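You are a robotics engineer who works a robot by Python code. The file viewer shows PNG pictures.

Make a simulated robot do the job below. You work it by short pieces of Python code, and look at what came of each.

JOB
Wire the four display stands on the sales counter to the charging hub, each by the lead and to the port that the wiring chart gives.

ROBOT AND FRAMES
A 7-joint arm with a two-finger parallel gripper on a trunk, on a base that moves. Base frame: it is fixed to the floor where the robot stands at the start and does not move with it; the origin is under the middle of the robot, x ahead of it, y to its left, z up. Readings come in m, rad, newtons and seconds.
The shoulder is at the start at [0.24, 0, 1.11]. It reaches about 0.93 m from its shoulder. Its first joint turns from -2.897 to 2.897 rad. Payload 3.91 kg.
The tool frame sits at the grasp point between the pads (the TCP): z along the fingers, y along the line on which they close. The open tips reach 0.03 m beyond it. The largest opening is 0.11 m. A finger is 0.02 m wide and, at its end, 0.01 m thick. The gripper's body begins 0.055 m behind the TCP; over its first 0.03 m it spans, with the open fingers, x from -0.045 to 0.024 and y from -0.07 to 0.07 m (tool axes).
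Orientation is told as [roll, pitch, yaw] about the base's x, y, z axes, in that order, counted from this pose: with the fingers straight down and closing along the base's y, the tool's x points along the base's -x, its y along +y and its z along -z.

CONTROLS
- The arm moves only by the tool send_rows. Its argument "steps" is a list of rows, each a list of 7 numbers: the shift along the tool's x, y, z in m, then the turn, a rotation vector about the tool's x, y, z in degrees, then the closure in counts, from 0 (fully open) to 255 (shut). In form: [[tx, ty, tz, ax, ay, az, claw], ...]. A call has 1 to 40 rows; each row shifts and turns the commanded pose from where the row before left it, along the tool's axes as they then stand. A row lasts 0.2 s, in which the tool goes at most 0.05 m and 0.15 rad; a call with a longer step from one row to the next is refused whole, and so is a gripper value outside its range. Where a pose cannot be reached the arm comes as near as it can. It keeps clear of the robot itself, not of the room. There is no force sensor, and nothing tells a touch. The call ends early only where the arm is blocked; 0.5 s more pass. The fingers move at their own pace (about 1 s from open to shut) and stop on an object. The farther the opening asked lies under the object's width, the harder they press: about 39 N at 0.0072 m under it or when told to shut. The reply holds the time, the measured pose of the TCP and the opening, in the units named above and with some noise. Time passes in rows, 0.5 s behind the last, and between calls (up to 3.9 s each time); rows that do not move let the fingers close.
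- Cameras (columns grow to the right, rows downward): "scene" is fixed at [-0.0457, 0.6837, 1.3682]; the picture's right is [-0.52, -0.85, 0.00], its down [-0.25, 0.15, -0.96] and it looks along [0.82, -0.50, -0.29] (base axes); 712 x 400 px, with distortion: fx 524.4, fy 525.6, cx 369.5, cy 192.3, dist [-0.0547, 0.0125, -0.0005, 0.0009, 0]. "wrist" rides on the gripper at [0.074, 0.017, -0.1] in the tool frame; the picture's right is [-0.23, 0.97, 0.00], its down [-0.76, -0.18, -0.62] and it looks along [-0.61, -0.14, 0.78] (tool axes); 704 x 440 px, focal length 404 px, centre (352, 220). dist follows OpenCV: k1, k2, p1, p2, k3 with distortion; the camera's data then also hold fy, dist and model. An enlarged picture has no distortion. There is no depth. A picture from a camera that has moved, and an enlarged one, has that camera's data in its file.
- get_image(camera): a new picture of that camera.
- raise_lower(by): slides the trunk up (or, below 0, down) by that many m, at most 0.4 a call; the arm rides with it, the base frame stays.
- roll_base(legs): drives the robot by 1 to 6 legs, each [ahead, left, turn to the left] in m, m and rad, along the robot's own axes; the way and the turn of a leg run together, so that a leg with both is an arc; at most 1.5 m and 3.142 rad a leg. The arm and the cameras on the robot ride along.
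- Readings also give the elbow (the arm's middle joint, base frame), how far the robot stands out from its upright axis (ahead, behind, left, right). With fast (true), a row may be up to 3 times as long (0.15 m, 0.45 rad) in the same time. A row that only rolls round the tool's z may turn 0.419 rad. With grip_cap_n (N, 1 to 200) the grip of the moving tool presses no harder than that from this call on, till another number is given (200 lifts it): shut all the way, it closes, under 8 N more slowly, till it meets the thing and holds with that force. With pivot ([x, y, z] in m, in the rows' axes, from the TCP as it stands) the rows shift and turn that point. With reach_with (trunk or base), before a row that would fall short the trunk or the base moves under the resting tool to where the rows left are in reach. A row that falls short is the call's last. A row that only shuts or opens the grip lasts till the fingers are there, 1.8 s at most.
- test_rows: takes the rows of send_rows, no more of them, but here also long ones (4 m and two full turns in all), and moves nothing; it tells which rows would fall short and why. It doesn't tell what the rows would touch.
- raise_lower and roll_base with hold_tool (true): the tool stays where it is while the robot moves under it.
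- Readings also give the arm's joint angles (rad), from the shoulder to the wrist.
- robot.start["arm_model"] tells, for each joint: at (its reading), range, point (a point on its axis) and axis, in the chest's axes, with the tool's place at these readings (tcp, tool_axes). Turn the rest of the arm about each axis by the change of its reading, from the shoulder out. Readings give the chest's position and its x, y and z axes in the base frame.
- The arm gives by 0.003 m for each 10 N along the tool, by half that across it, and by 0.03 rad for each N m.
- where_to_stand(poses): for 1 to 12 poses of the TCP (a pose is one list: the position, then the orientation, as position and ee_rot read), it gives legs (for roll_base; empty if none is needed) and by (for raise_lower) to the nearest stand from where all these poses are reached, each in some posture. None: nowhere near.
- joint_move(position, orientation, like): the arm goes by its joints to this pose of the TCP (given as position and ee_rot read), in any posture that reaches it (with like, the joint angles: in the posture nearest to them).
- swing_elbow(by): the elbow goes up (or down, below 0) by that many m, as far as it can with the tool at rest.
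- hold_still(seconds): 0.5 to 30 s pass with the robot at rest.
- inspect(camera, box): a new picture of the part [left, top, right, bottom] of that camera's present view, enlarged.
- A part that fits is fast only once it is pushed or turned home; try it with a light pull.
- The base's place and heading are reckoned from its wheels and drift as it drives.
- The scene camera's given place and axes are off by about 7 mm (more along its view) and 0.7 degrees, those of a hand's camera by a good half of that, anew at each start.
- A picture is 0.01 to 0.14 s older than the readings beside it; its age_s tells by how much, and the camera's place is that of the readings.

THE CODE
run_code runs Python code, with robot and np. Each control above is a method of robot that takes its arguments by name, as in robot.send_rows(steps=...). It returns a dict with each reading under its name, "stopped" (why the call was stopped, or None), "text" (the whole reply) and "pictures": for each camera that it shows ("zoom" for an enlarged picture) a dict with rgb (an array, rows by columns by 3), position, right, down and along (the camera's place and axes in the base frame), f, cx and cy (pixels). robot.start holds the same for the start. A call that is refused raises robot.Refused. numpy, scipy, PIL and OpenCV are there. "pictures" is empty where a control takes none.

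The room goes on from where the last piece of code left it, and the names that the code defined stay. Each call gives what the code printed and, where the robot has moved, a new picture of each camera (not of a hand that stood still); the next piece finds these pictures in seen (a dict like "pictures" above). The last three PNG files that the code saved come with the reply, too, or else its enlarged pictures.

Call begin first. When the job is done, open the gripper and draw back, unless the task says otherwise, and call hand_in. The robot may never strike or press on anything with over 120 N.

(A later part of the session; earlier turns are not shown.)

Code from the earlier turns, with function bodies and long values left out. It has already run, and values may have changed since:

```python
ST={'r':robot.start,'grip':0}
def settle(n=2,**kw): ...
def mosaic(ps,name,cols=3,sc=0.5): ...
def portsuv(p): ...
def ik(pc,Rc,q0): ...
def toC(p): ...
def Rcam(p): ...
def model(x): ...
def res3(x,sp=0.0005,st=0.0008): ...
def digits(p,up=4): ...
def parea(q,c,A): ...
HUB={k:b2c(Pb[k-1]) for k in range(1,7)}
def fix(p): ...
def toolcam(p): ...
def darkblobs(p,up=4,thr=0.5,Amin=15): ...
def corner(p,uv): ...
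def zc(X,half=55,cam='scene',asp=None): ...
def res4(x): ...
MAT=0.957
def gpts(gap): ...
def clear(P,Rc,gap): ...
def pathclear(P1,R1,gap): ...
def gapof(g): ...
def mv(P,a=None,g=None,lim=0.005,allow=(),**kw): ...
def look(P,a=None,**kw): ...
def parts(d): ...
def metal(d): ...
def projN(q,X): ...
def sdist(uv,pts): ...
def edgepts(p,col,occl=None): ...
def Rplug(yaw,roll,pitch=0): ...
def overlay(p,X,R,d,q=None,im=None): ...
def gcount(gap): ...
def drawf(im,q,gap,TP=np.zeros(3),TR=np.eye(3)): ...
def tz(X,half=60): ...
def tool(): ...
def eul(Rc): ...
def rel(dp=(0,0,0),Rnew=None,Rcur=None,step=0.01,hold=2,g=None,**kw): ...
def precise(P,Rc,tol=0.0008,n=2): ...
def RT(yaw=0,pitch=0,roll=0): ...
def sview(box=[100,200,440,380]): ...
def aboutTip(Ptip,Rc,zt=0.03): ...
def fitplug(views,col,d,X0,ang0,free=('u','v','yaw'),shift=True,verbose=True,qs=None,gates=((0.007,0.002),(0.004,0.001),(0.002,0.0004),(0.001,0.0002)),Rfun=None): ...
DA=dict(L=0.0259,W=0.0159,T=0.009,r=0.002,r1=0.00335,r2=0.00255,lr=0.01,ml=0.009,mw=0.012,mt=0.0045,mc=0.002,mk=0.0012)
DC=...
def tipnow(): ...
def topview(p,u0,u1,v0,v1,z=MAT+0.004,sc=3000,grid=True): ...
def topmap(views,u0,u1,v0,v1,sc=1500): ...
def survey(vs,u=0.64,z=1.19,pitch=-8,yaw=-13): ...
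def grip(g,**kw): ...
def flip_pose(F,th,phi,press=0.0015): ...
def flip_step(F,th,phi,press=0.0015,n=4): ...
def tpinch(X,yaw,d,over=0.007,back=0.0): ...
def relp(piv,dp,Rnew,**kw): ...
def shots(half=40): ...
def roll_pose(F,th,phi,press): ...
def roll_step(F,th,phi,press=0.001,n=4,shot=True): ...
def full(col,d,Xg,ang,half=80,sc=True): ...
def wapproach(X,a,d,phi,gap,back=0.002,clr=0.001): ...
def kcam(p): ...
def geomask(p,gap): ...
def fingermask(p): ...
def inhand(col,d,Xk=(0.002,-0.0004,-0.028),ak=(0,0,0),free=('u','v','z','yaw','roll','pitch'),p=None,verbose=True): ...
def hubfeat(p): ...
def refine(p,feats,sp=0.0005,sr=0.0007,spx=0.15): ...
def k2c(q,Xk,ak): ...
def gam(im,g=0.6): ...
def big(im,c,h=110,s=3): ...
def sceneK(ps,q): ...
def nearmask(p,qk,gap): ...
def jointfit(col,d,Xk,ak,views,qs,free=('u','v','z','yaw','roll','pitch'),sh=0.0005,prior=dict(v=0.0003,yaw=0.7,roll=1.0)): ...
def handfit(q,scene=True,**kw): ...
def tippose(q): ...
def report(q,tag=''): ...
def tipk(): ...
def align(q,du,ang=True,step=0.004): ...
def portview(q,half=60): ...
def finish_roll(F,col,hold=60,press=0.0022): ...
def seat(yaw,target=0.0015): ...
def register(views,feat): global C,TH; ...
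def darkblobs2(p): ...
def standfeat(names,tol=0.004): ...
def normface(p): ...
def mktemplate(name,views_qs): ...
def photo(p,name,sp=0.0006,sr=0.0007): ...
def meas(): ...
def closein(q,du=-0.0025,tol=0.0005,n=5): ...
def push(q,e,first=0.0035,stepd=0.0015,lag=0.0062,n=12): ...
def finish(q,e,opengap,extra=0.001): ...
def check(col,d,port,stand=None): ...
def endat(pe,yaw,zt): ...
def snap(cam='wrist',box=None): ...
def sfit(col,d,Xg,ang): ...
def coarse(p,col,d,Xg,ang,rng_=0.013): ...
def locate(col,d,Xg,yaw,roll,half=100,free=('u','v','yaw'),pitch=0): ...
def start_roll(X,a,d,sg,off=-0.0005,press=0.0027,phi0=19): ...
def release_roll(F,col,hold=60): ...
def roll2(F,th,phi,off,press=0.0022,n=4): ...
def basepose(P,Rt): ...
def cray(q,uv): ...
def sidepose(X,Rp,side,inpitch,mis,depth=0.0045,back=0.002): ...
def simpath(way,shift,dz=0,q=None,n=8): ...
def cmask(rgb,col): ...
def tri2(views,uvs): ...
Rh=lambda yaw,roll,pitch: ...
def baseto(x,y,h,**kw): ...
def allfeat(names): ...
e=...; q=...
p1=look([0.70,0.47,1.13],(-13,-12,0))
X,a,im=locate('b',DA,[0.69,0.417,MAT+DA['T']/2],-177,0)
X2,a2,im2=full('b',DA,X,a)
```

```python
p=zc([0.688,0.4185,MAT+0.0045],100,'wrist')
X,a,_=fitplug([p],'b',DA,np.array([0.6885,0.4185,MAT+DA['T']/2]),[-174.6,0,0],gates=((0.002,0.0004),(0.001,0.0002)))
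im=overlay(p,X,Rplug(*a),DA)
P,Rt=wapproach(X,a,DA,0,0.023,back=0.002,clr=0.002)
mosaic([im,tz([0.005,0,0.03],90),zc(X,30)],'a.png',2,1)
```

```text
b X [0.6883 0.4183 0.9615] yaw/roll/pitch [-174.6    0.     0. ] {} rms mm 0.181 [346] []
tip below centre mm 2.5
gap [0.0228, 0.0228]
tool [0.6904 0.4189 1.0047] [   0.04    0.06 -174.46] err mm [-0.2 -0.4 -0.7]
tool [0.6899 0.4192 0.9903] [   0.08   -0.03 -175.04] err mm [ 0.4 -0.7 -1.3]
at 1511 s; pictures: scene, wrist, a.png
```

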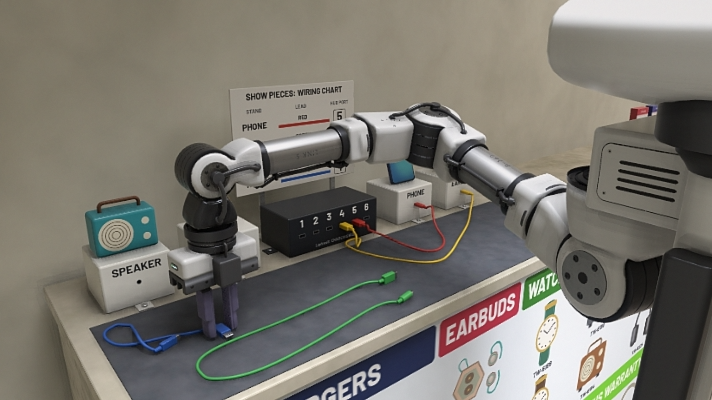

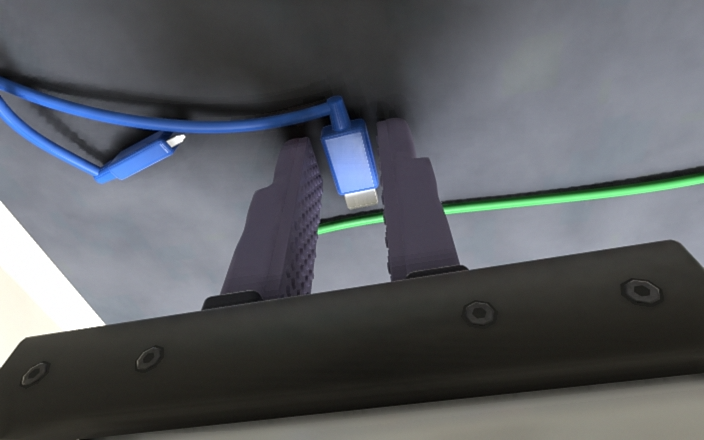

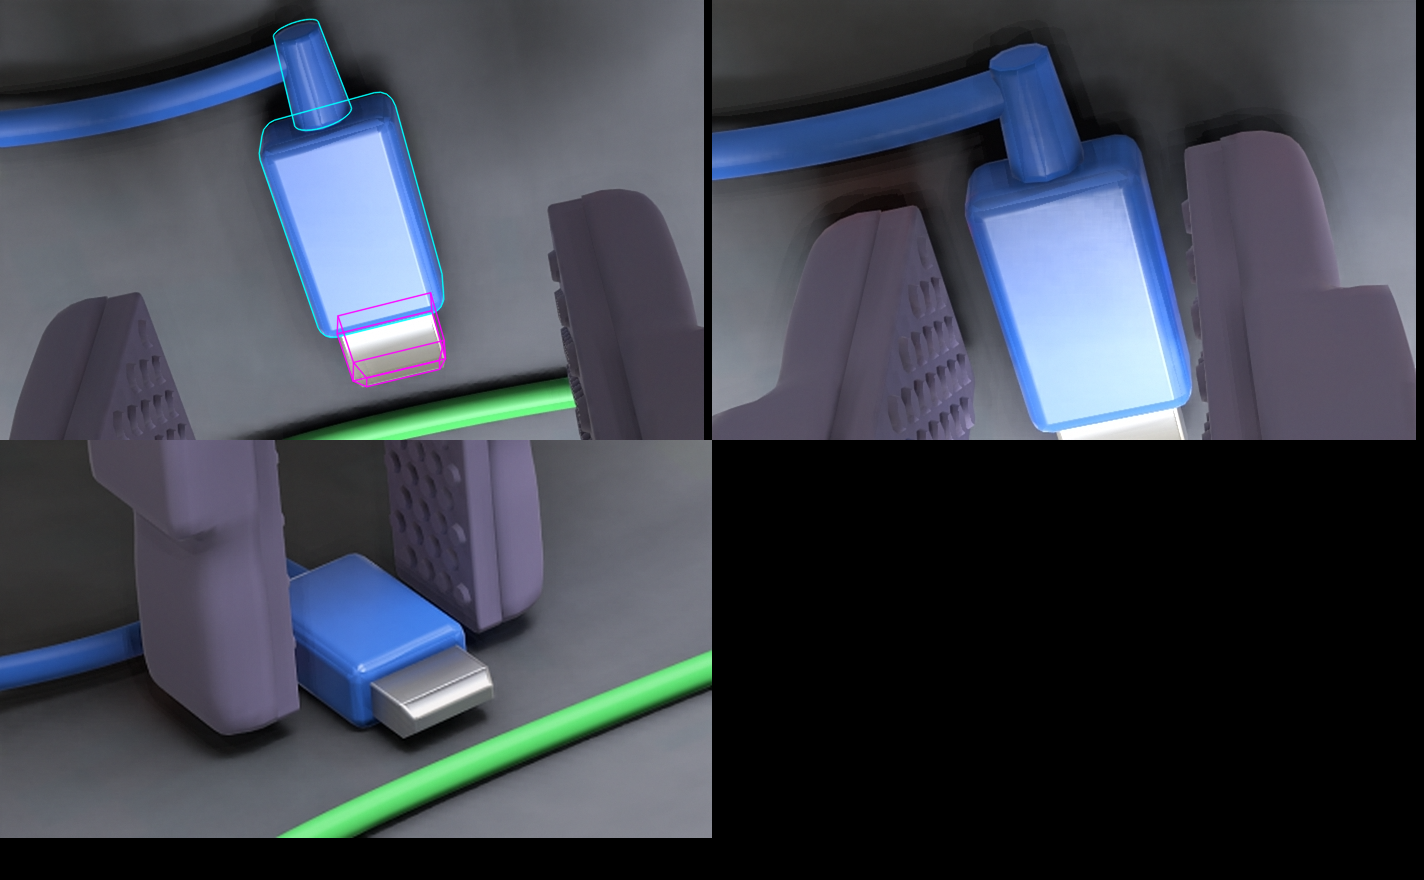

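```python
rel([0.0006,0,-0.0014],step=0.001); print(tipnow()-[0,0,MAT]); grip(255,grip_cap_n=4); s1=seat(a[0])
H=dict(col='b',d=DA,Xk=np.array([0.002,-0.0004,-0.027]),ak=np.array([0,0,1.]),port=HUB[1],pw=(0.0065,0.0028))
ims=[s1]
for u,v,yw in ((0.705,0.37,-120),(0.73,0.29,-70),(0.76,0.21,-30)):
    R2=RT(yw); mv(aboutTip(np.array([u,v,0.992]),R2),R2,step=0.012); ims.append(zc([0.74,0.38,0.97],150))
mosaic(ims,'a.png',2,1)
```

```text
[0.691  0.4191 0.0026]
gap [0.0155, 0.0155]
gap [0.0156, 0.0156]
tip height 0.0033610086671136408 0.0027233153249842657 0.002015309896445161 gap 0.0157
gap [0.0145, 0.0145]
at 1527 s; pictures: scene, wrist, a.png
```

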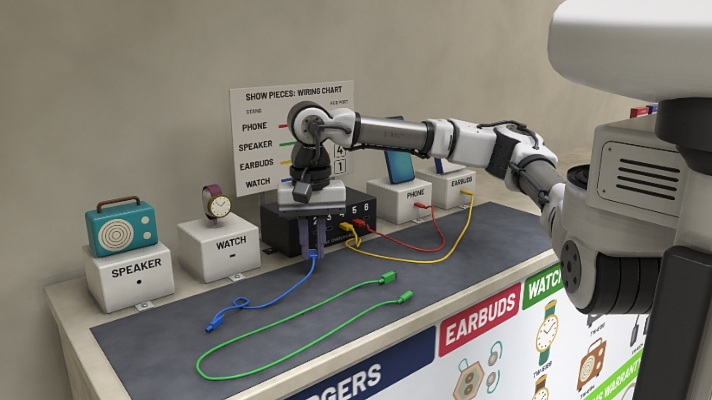

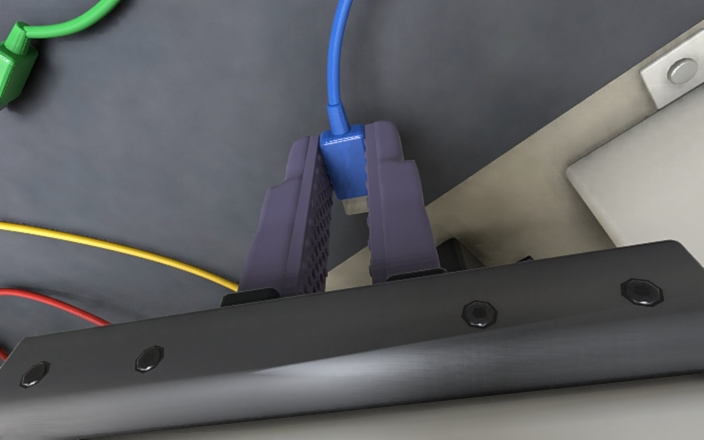

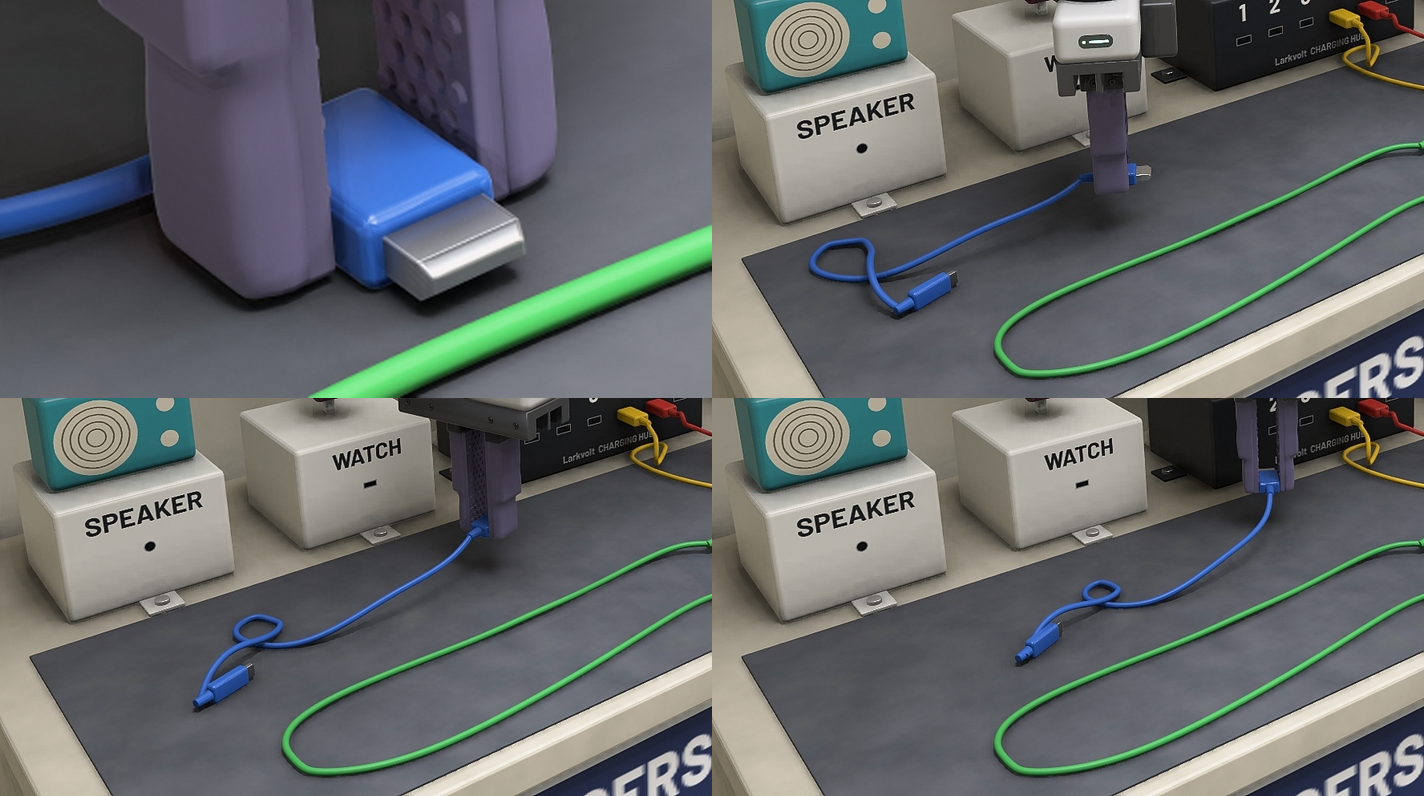

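```python
R2=RT(0); look(aboutTip(np.array([0.79,HUB[1][1],0.994]),R2),R2,step=0.01)
ims=handfit(fix(ST['w']),sh=0.0015)
V=[]
R3=RT(0,14); V.append(look(aboutTip(np.array([0.80,0.19,0.996]),R3),R3,step=0.01))
R3=RT(0,20); V.append(look(aboutTip(np.array([0.805,0.185,0.996]),R3),R3,step=0.01))
print([[f[2] for f in allfeat(['watch'])(p)] for p in V]); register(V,allfeat(['watch']))
look(aboutTip(np.array([0.805,HUB[1][1],0.993]),R2),R2,step=0.01)
q=meas(); report(q); align(q,-0.013); q=meas(); ims=handfit(q); report(q); mosaic(ims+[portview(q)],'a.png',2,1)
```

```text
inhand [  3.2  -0.6 -28.4] [-0.3  0.3 -0.3] shift [0.1 1.7] n [143, 79] tip [ 25.2  -0.8 -28.3] sd tipz 0.29
[['wport', 'p3', 'p6', 'd6'], ['w5', 'p3', 'p6', 'd4', 'd5', 'd6']]
feats [4, 6] shift mm [ 0.8 -0.9  0.1] yaw deg 0.16 sd [0.0006 0.0004 0.0003 0.0008]
 tip-port mm [-20.73  -0.58   3.05] roll/pitch/yaw [ 0.5 -0.5 -0.4] ['p6'] gap 0.0145
inhand [  3.   -0.6 -27.9] [-0.3 -0.1 -0.1] shift [-0.1  0.6] n [143, 79] tip [ 24.9  -0.8 -27.9] sd tipz 0.26
 tip-port mm [-13.01  -0.04   1.39] roll/pitch/yaw [-0.7  0.4 -0.3] ['p3', 'p6'] gap 0.0145
at 1535 s; pictures: scene, wrist, a.png
```

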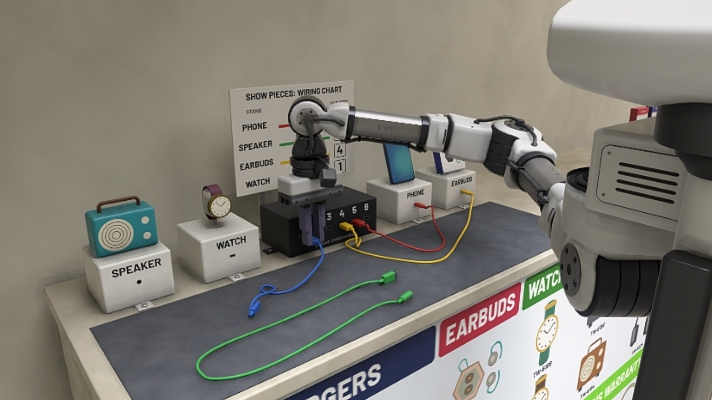

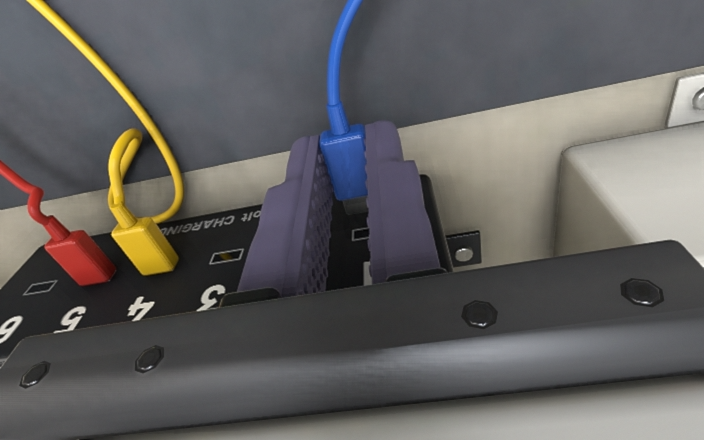

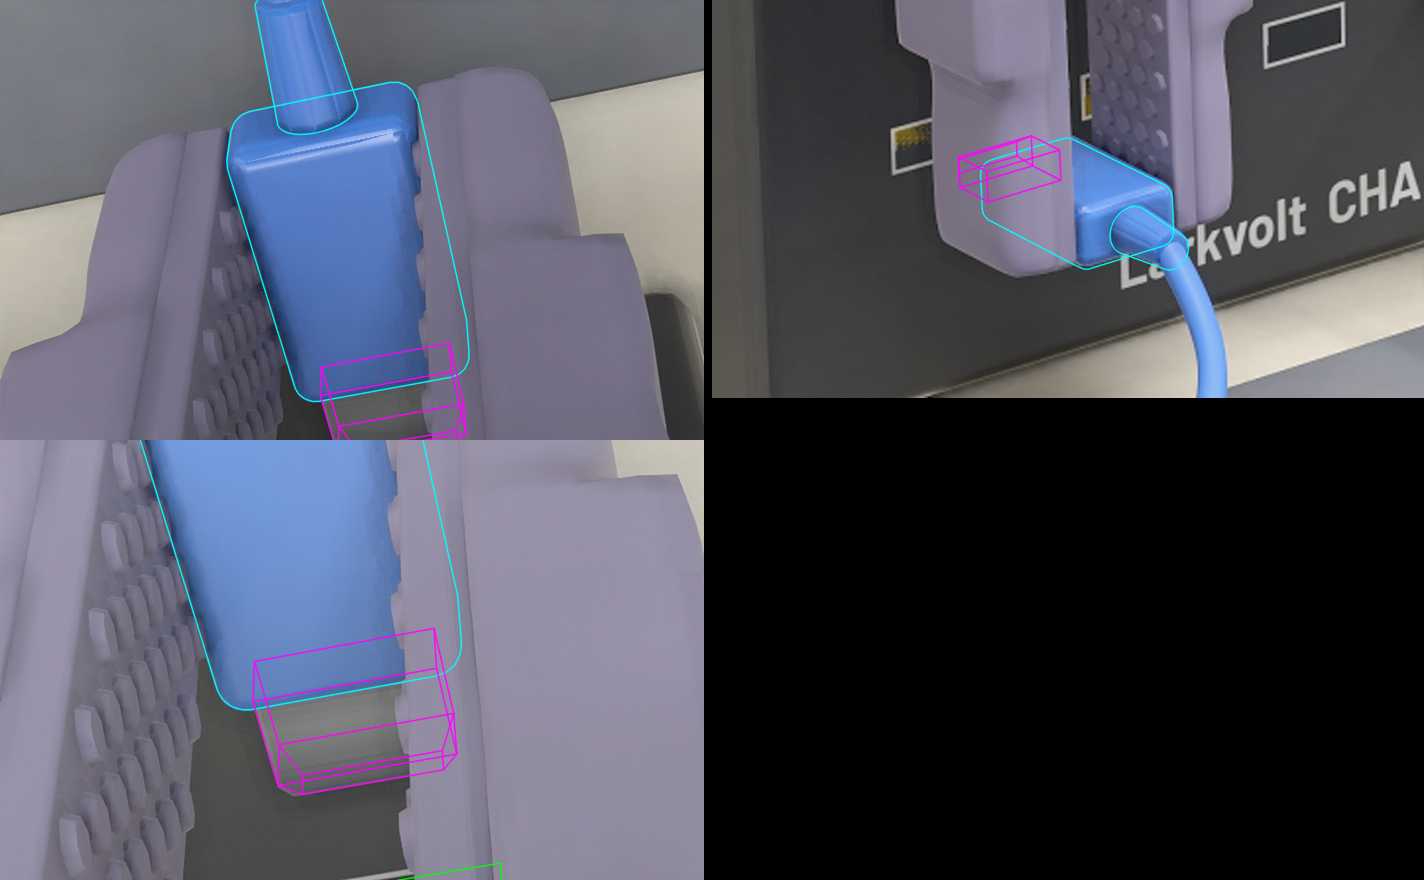

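```python
align(q,-0.009); q=meas(); ims=handfit(q); report(q)
q,e=closein(q)
mosaic([portview(q),zc(HUB[1]+[-0.008,0,0],26)],'a.png',2,1)
```

```text
inhand [  3.   -0.6 -28. ] [-0.2 -0.2 -0.2] shift [-0.1  0.5] n [143, 84] tip [ 24.9  -0.7 -27.9] sd tipz 0.26
 tip-port mm [-8.72  0.64 -0.28] roll/pitch/yaw [ 0.1 -0.3  0.2] ['p3', 'p6'] gap 0.0145
 tip-port mm [-6.26  0.17 -0.87] roll/pitch/yaw [-0.   0.1  0.2] ['p3', 'p6'] gap 0.0145
 tip-port mm [-2.67 -0.58 -0.51] roll/pitch/yaw [-0.   0.1  0.2] ['p3', 'p6', 'd4', 'd5'] gap 0.0145
 tip-port mm [-2.74 -0.69 -0.49] roll/pitch/yaw [-0.   0.1  0.2] ['p3', 'p6', 'd4', 'd5'] gap 0.0145
 tip-port mm [-2.14  0.32  0.53] roll/pitch/yaw [-0.   0.1  0.2] ['p3', 'p6', 'd4', 'd5'] gap 0.0145
 tip-port mm [-2.15  0.23  0.54] roll/pitch/yaw [-0.   0.1  0.2] ['p3', 'p6', 'd4', 'd5'] gap 0.0145
 tip-port mm [-3.4   0.1   0.66] roll/pitch/yaw [-0.   0.1  0.2] ['p3', 'p6'] gap 0.0145
at 1541 s; pictures: scene, wrist, a.png
```

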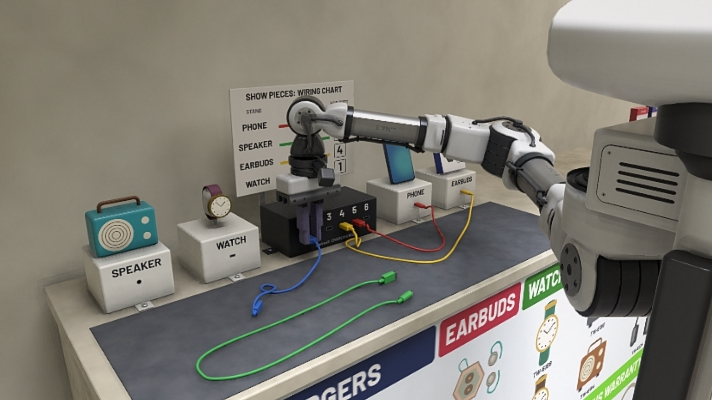

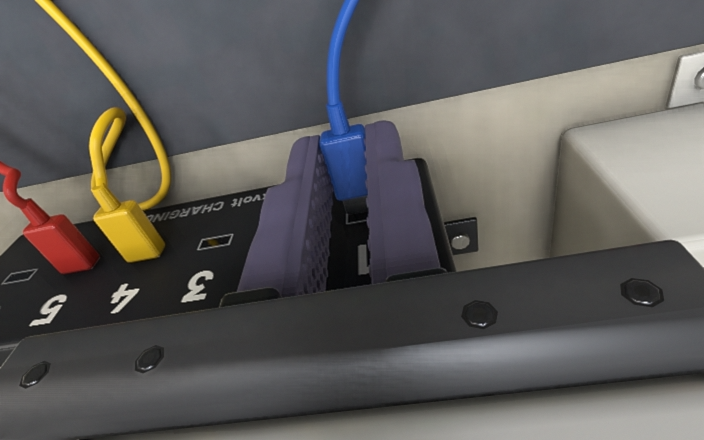

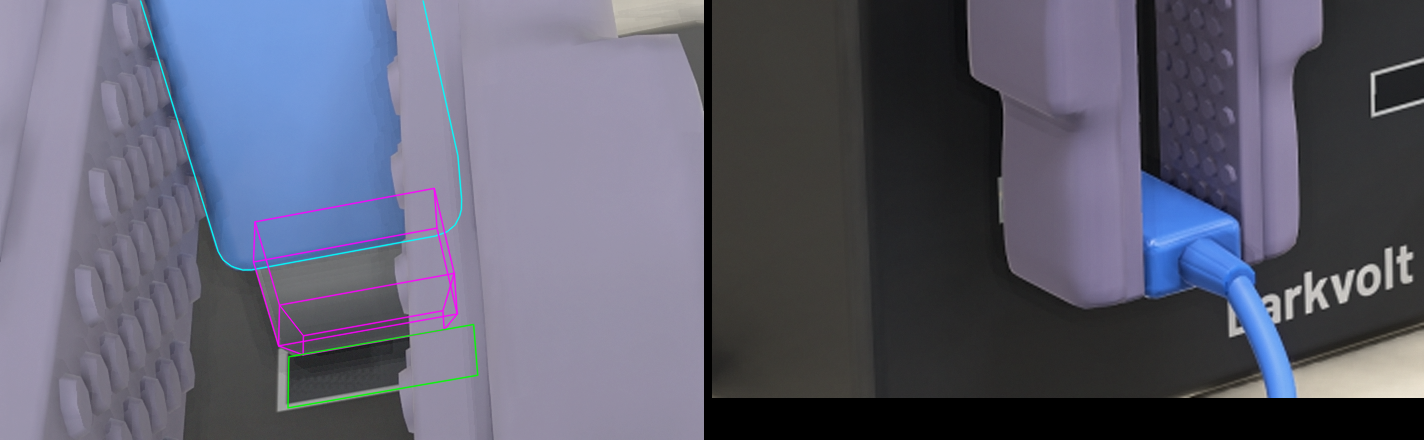

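```python
q,e=push(q,e,first=0.0045)
mosaic([portview(q),zc(HUB[1]+[-0.008,0,0],26)],'a.png',2,1)
```

```text
cmd 1.1 tip-port mm [ 0.93  0.72 -0.43] roll/pitch/yaw [0.  0.3 0.1] ['p3', 'd3', 'd4', 'd5'] gap 0.0145
cmd 2.6 tip-port mm [ 1.59  0.43 -0.16] roll/pitch/yaw [0.1 0.3 0.3] ['p3'] gap 0.0145
cmd 4.1 tip-port mm [2.11 0.76 0.71] roll/pitch/yaw [0.1 0.5 0.3] ['p3'] gap 0.0145
cmd 5.6 tip-port mm [ 3.92 -0.02 -0.53] roll/pitch/yaw [-0.   0.5  0.2] ['p3'] gap 0.0145
cmd 7.1 tip-port mm [ 4.21 -0.03 -0.52] roll/pitch/yaw [-0.   0.6  0.3] ['p3'] gap 0.0145
cmd 8.6 tip-port mm [ 4.75  0.25 -0.18] roll/pitch/yaw [-0.   0.7  0.4] ['p3'] gap 0.0145
cmd 10.1 tip-port mm [ 7.27  0.16 -0.61] roll/pitch/yaw [-0.1  0.7  0.2] ['p3', 'd4', 'd5'] gap 0.0145
cmd 11.6 tip-port mm [ 9.26  0.13 -0.64] roll/pitch/yaw [-0.1  0.7  0.3] ['p3'] gap 0.0145
cmd 13.1 tip-port mm [ 9.55  0.09 -0.6 ] roll/pitch/yaw [0.  0.7 0.3] ['p3'] gap 0.0145
cmd 14.6 tip-port mm [ 9.27  0.37 -0.3 ] roll/pitch/yaw [-0.2  1.   0.2] ['p3'] gap 0.0145
at 1551 s; pictures: scene, wrist, a.png
```

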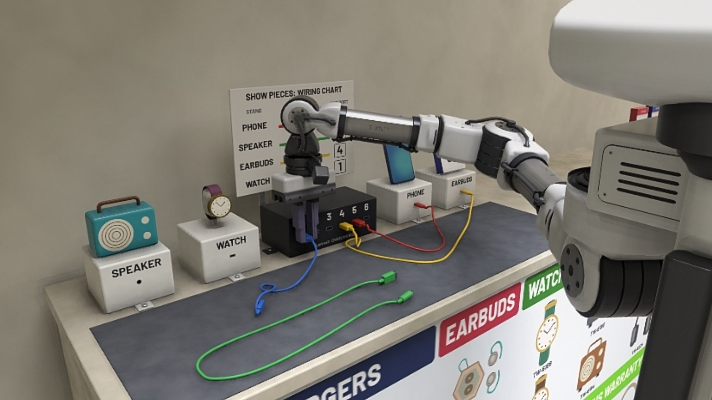

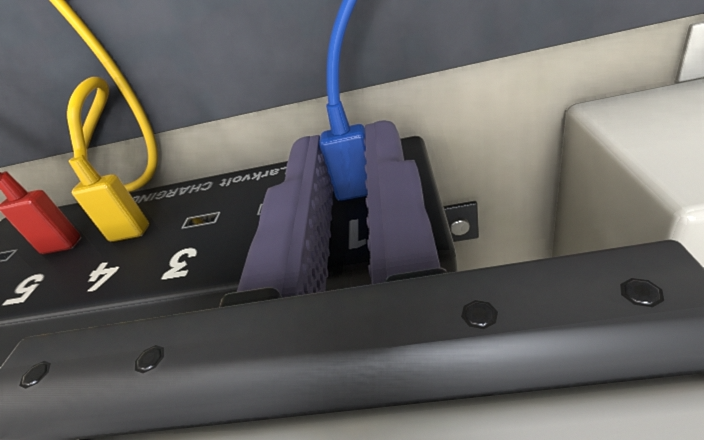

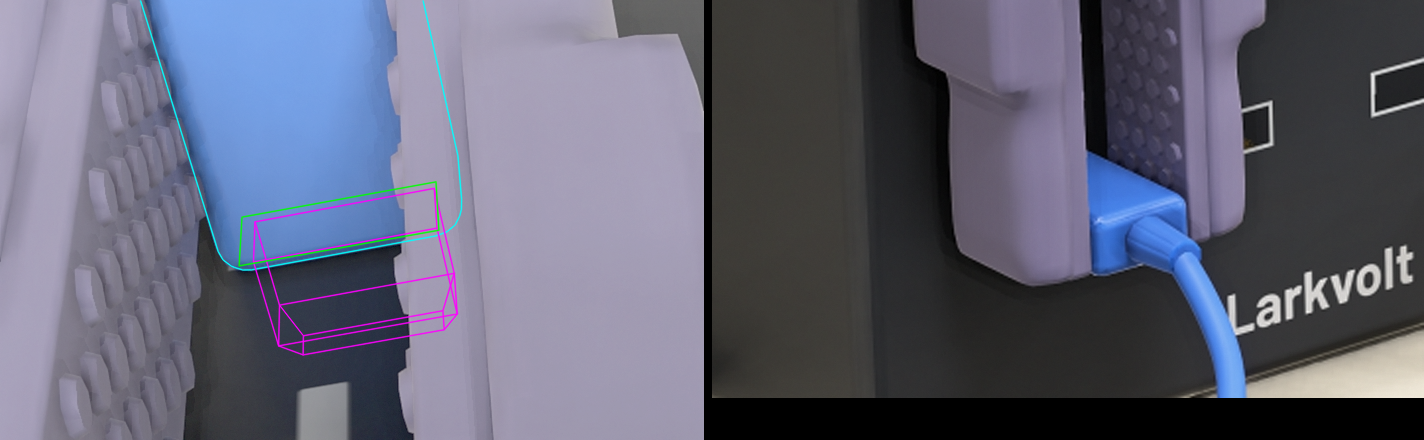

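```python
ims=finish(q,e,0.022,extra=0)
mv([0.76,0.25,1.10],(-13,0,0)); grip(0); p1=look([0.70,0.30,1.11],(-13,-8,0))
mosaic(ims+[topview(p1,0.6,0.86,0.14,0.42),zc([0.73,0.32,0.96],45)],'a.png',2,1)
```

```text
eased tip-port mm [ 9.2   0.4  -0.15] roll/pitch/yaw [0.1 0.2 0.4] ['p3'] gap 0.0145
pull tip-port mm [8.96 0.63 0.23] roll/pitch/yaw [ 0.1 -0.1  0.3] ['p3'] gap 0.0145
gap [0.0221, 0.0221]
gap [0.0699, 0.0699]
b X [0.8376 0.1736 0.9942] yaw/roll/pitch [0. 0. 0.] {} rms mm 0.171 [376] []
body front to face mm -0.27 ['p2', 'p6', 'd6']
gap [0.1098, 0.1098]
at 1565 s; pictures: scene, wrist, a.png
```

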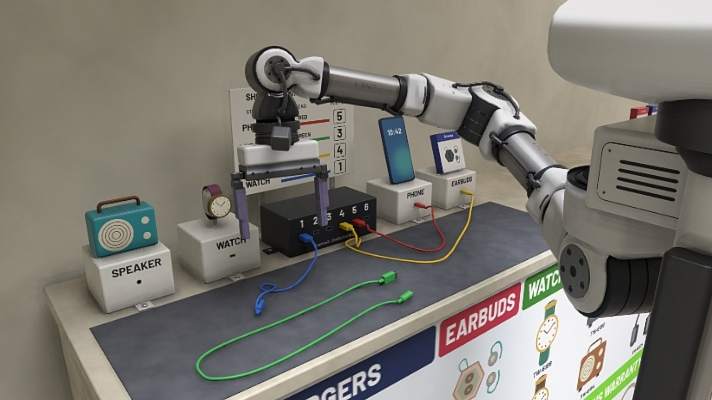

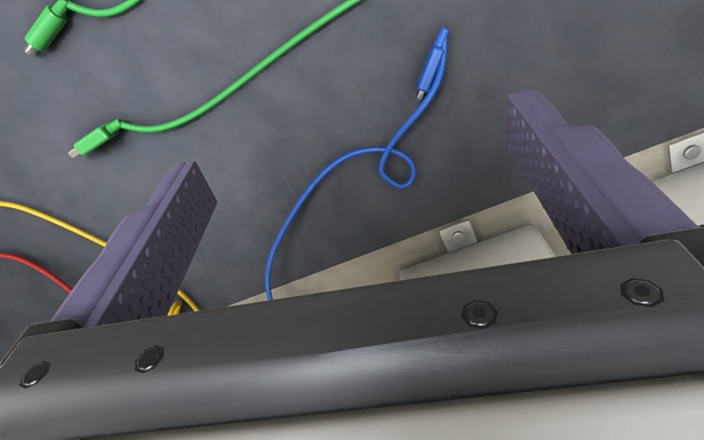

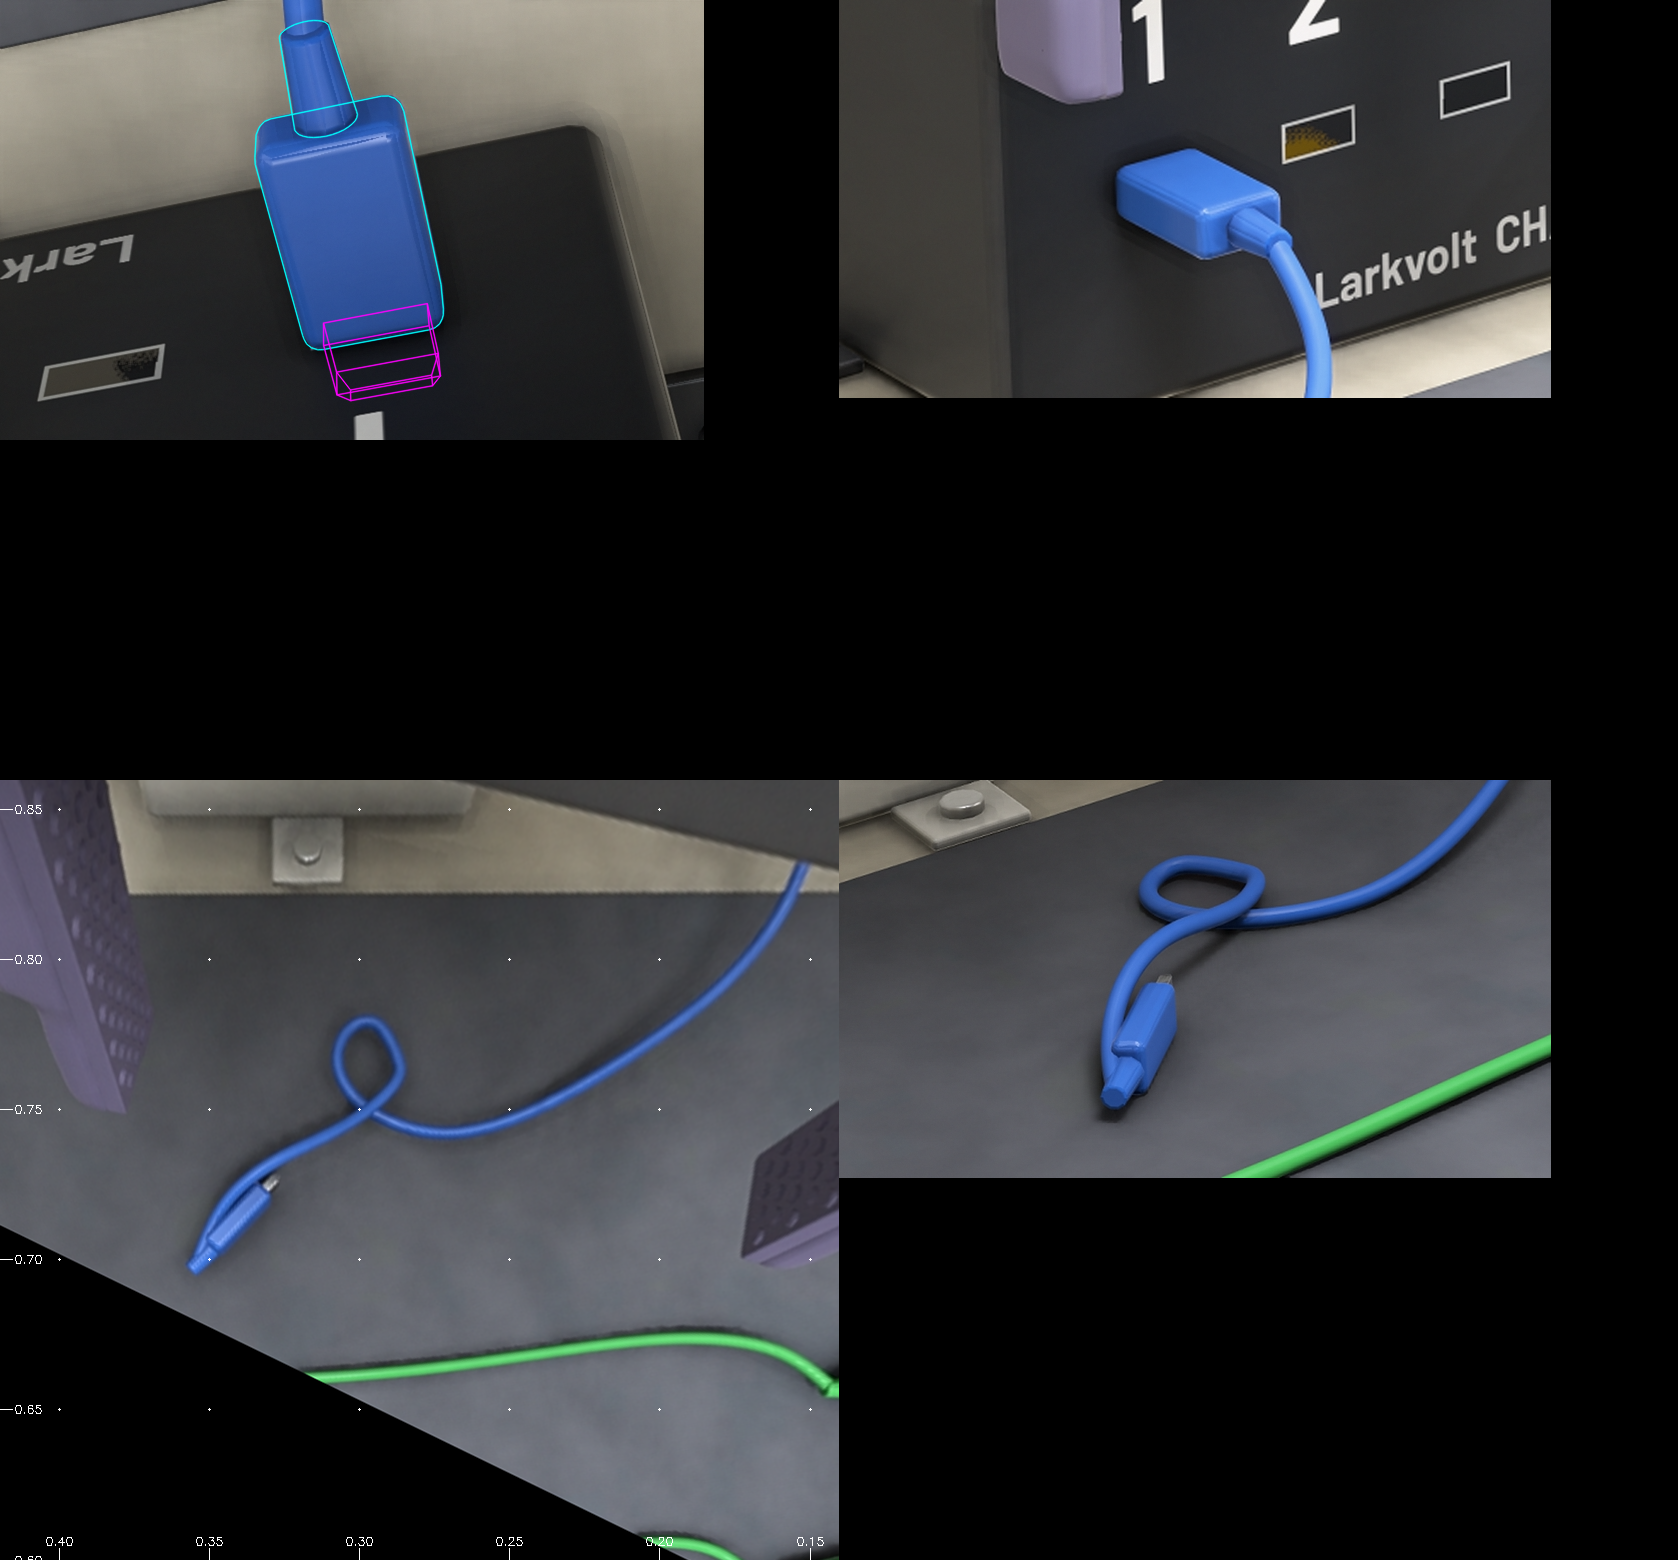

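```python
grip(gcount(0.04))
look([0.712,0.341,1.02],(-42,0,0))
X,a,im=locate('b',DC,[0.713,0.341,MAT+DC['W']/2],-42,90)
v1=zc(X,70,'wrist')
look([0.712,0.341,1.02],(-130,0,0)); v2=zc(X,90,'wrist')
mosaic([im,v1,v2,zc(X,25)],'a.png',2,1)
```

```text
gap [0.0398, 0.0398]
b X [0.7115 0.3414 0.9629] yaw/roll/pitch [-43.8  90.    0. ] {} rms mm 0.246 [195] []
at 1573 s; pictures: scene, wrist, a.png
```

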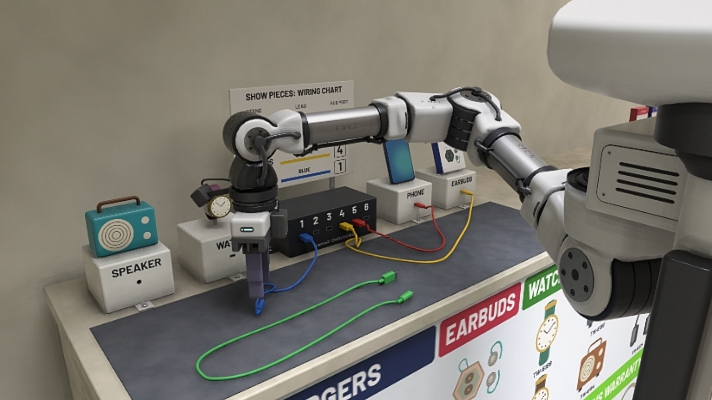

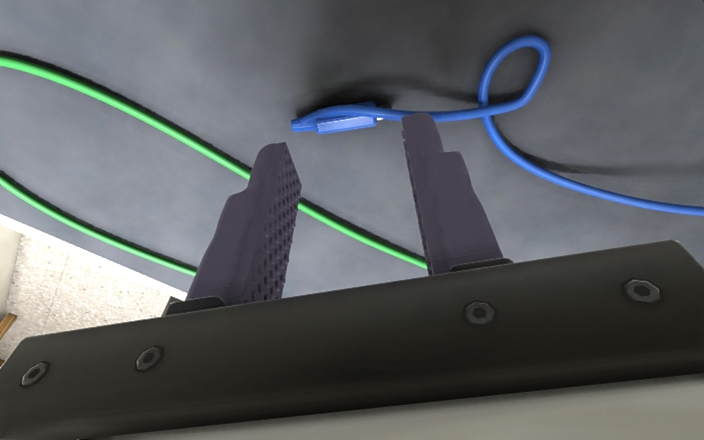

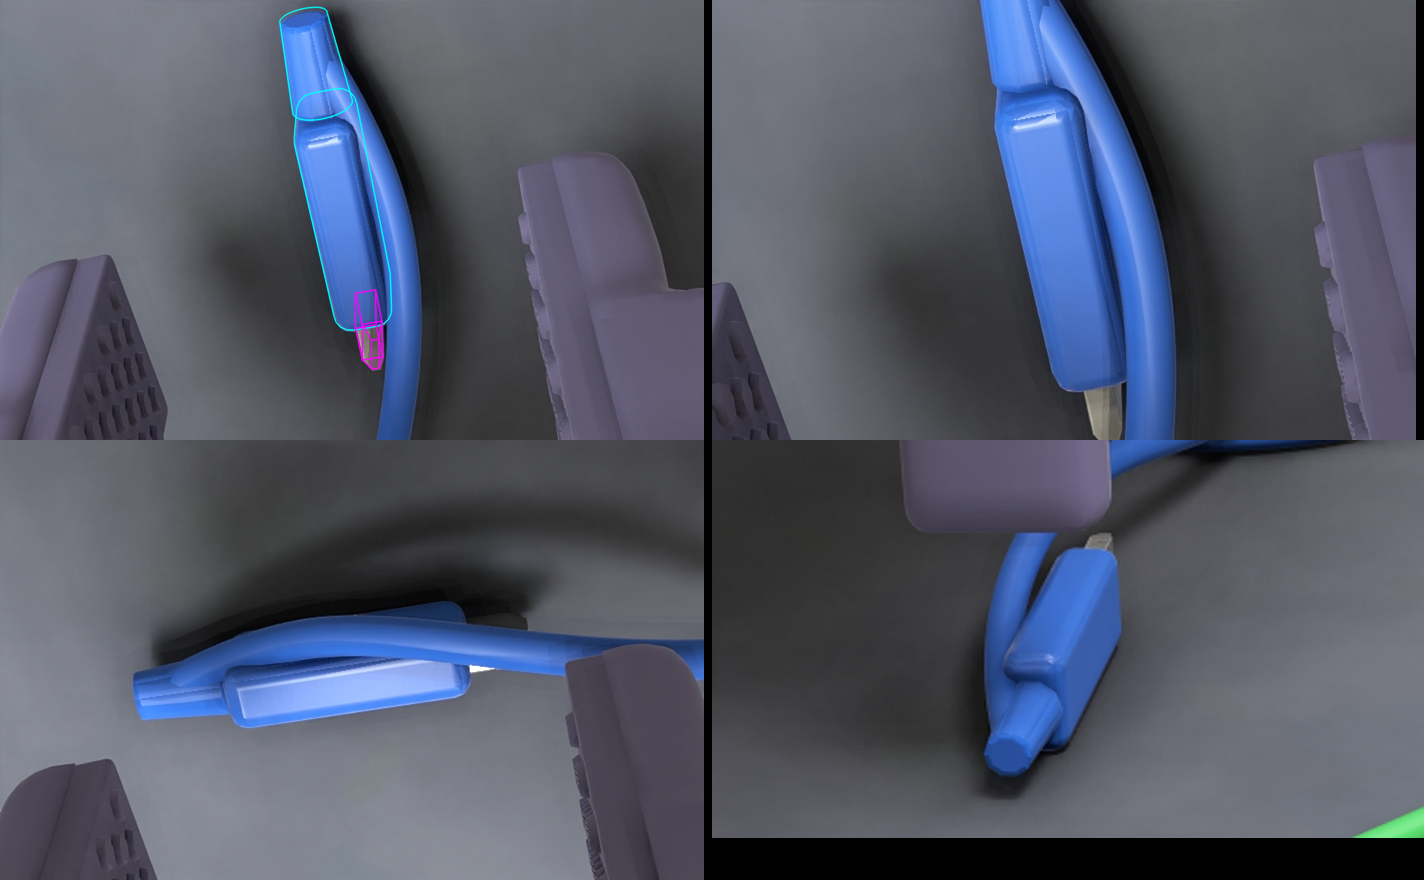

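```python
X=np.array([0.7125,0.3408,MAT+DC['W']/2])
p=zc(X,90,'wrist'); Xa,aa,_=fitplug([v1,p],'b',DC,X,[-43.8,90,0],gates=((0.0015,0.0004),(0.001,0.0002)))
mv([0.712,0.341,1.02],(-223.8,0,0)); settle(); tool(); p2=zc(X,90,'wrist')
Xb,ab,_=fitplug([p2],'b',DC,Xa,aa,gates=((0.0015,0.0004),(0.001,0.0002)))
print(ST['r']['joint angles'])
mosaic([overlay(v1,Xa,Rplug(*aa),DC),overlay(p2,Xb,Rplug(*ab),DC)],'a.png',2,1)
```

```text
b X [0.7115 0.3413 0.9629] yaw/roll/pitch [-43.9  90.    0. ] {} rms mm 0.297 [255, 317] [ 0.4 -0.2]
b X [0.7104 0.3422 0.9629] yaw/roll/pitch [-43.7  90.    0. ] {} rms mm 0.257 [184] []
[0.435, 1.899, -1.532, 1.82, -1.239, 1.534, 2.143]
at 1577 s; pictures: scene, wrist, a.png
```

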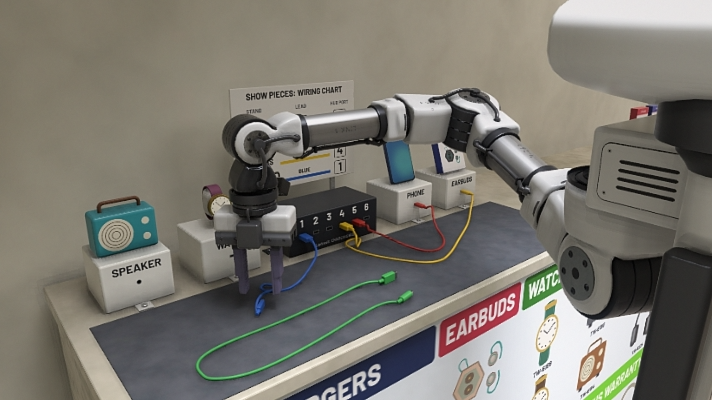

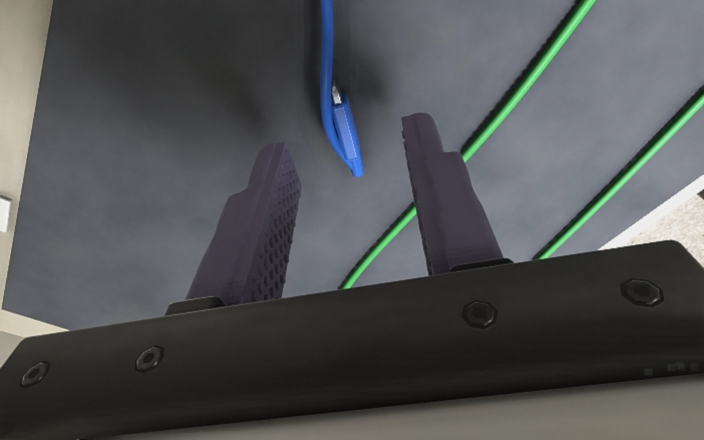

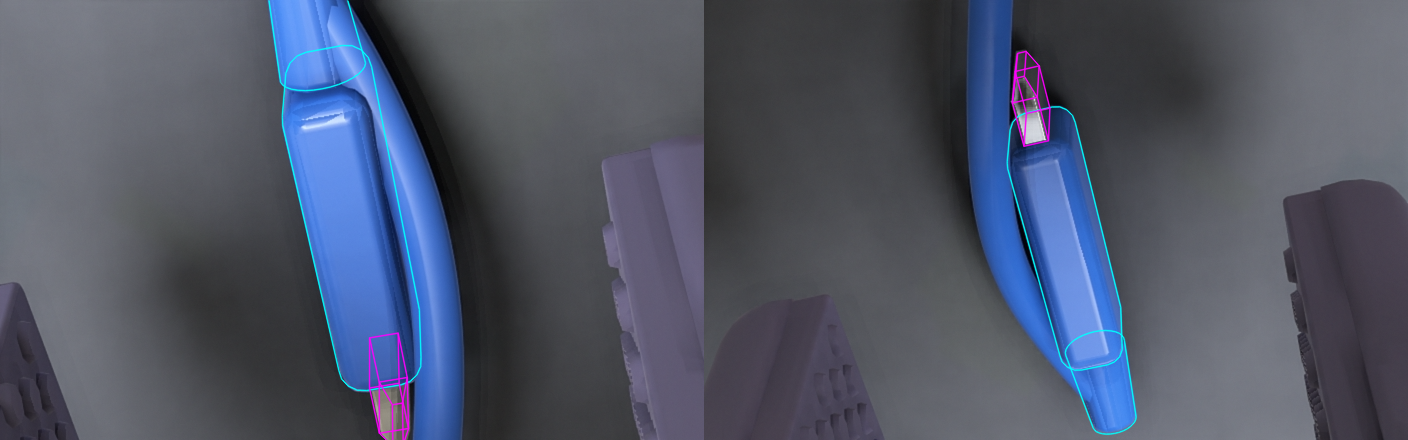

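```python
X=np.array([0.7108,0.3419,MAT+DC['W']/2]); grip(gcount(0.0115))
Rt=RT(-223.8); P=np.r_[X[:2],MAT+DC['W']-0.006+0.03]+Rt[:,0]*(-0.005)
rel(P+[0,0,0.011]-tool()[0],Rt); precise(P+[0,0,0.011],Rt,n=2); i0=tz([0.005,0,0.036],60)
rel([0,0,-0.011],step=0.003); precise(P,Rt,n=1); i1=tz([0.005,0,0.032],60)
grip(255,grip_cap_n=30); i2=tz([0.005,0,0.032],60)
mosaic([i0,i1,i2,zc(X,25)],'a.png',2,1)
```

```text
gap [0.012, 0.012]
tool [0.7059 0.3463 1.0034] [ -0.01   0.03 136.3 ] err mm [ 1.3 -0.9  0.5]
tool [0.7082 0.3458 0.994 ] [  0.08  -0.07 135.74] err mm [-1.  -0.4 -1.1]
gap [0.0059, 0.0059]
at 1585 s; pictures: scene, wrist, a.png
```

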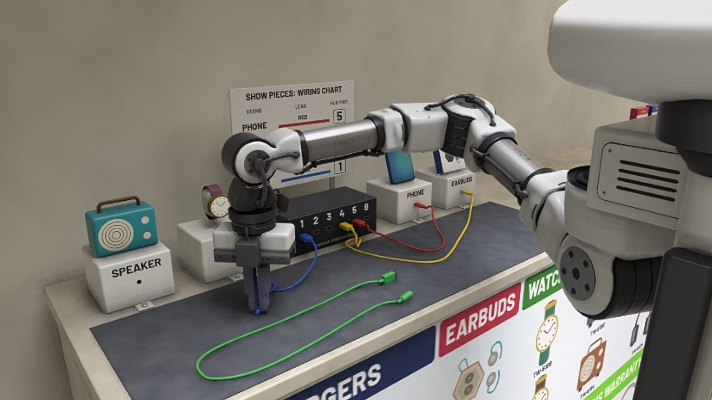

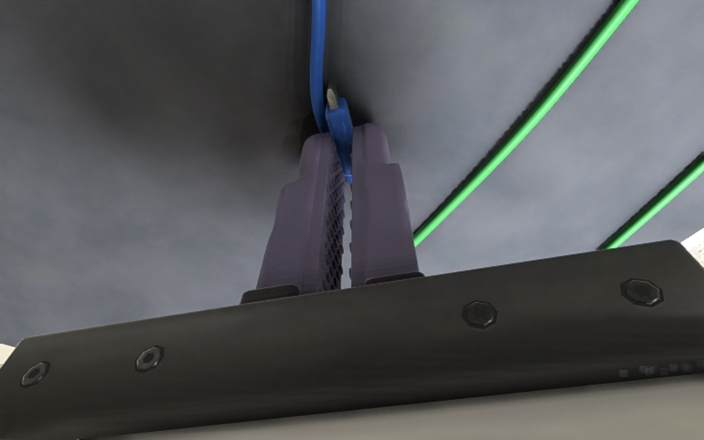

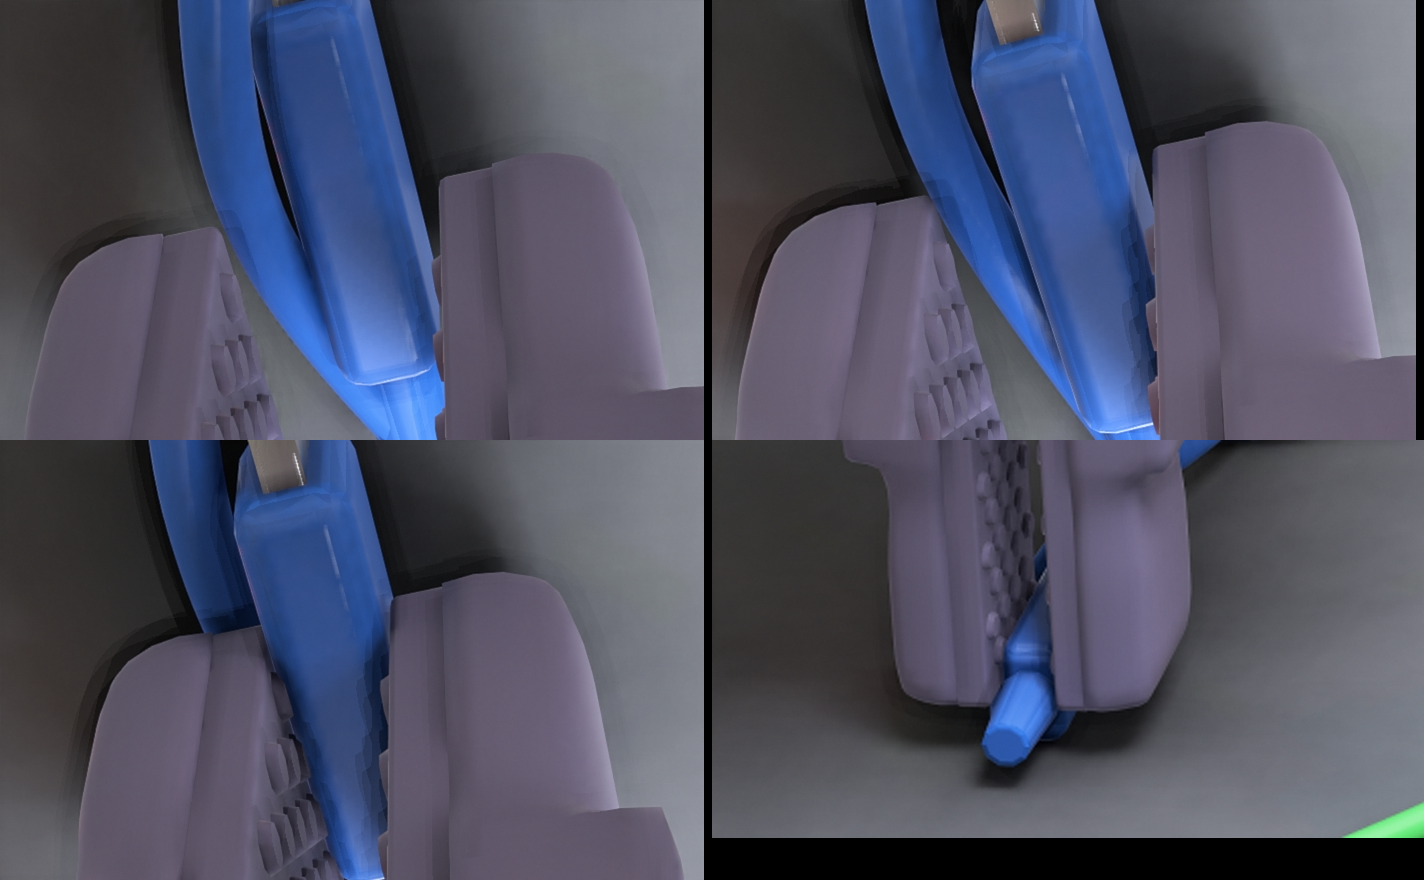

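```python
ims=[]; rel([0,0,0.03],step=0.008)
for u,v,h,yw in ((0.69,0.29,0.05,-224),(0.715,0.235,0.08,-215),(0.77,0.26,0.11,-170),(0.765,0.34,0.11,-120)):
    R2=RT(yw); mv(aboutTip(np.array([u,v,MAT+h]),R2),R2,step=0.012,astep=0.1); ims.append(zc([0.75,0.29,1.0],100))
print(ST['r']['finger_gap'])
mosaic(ims,'a.png',2,1)
```

```text
0.0059
at 1594 s; pictures: scene, wrist, a.png
```

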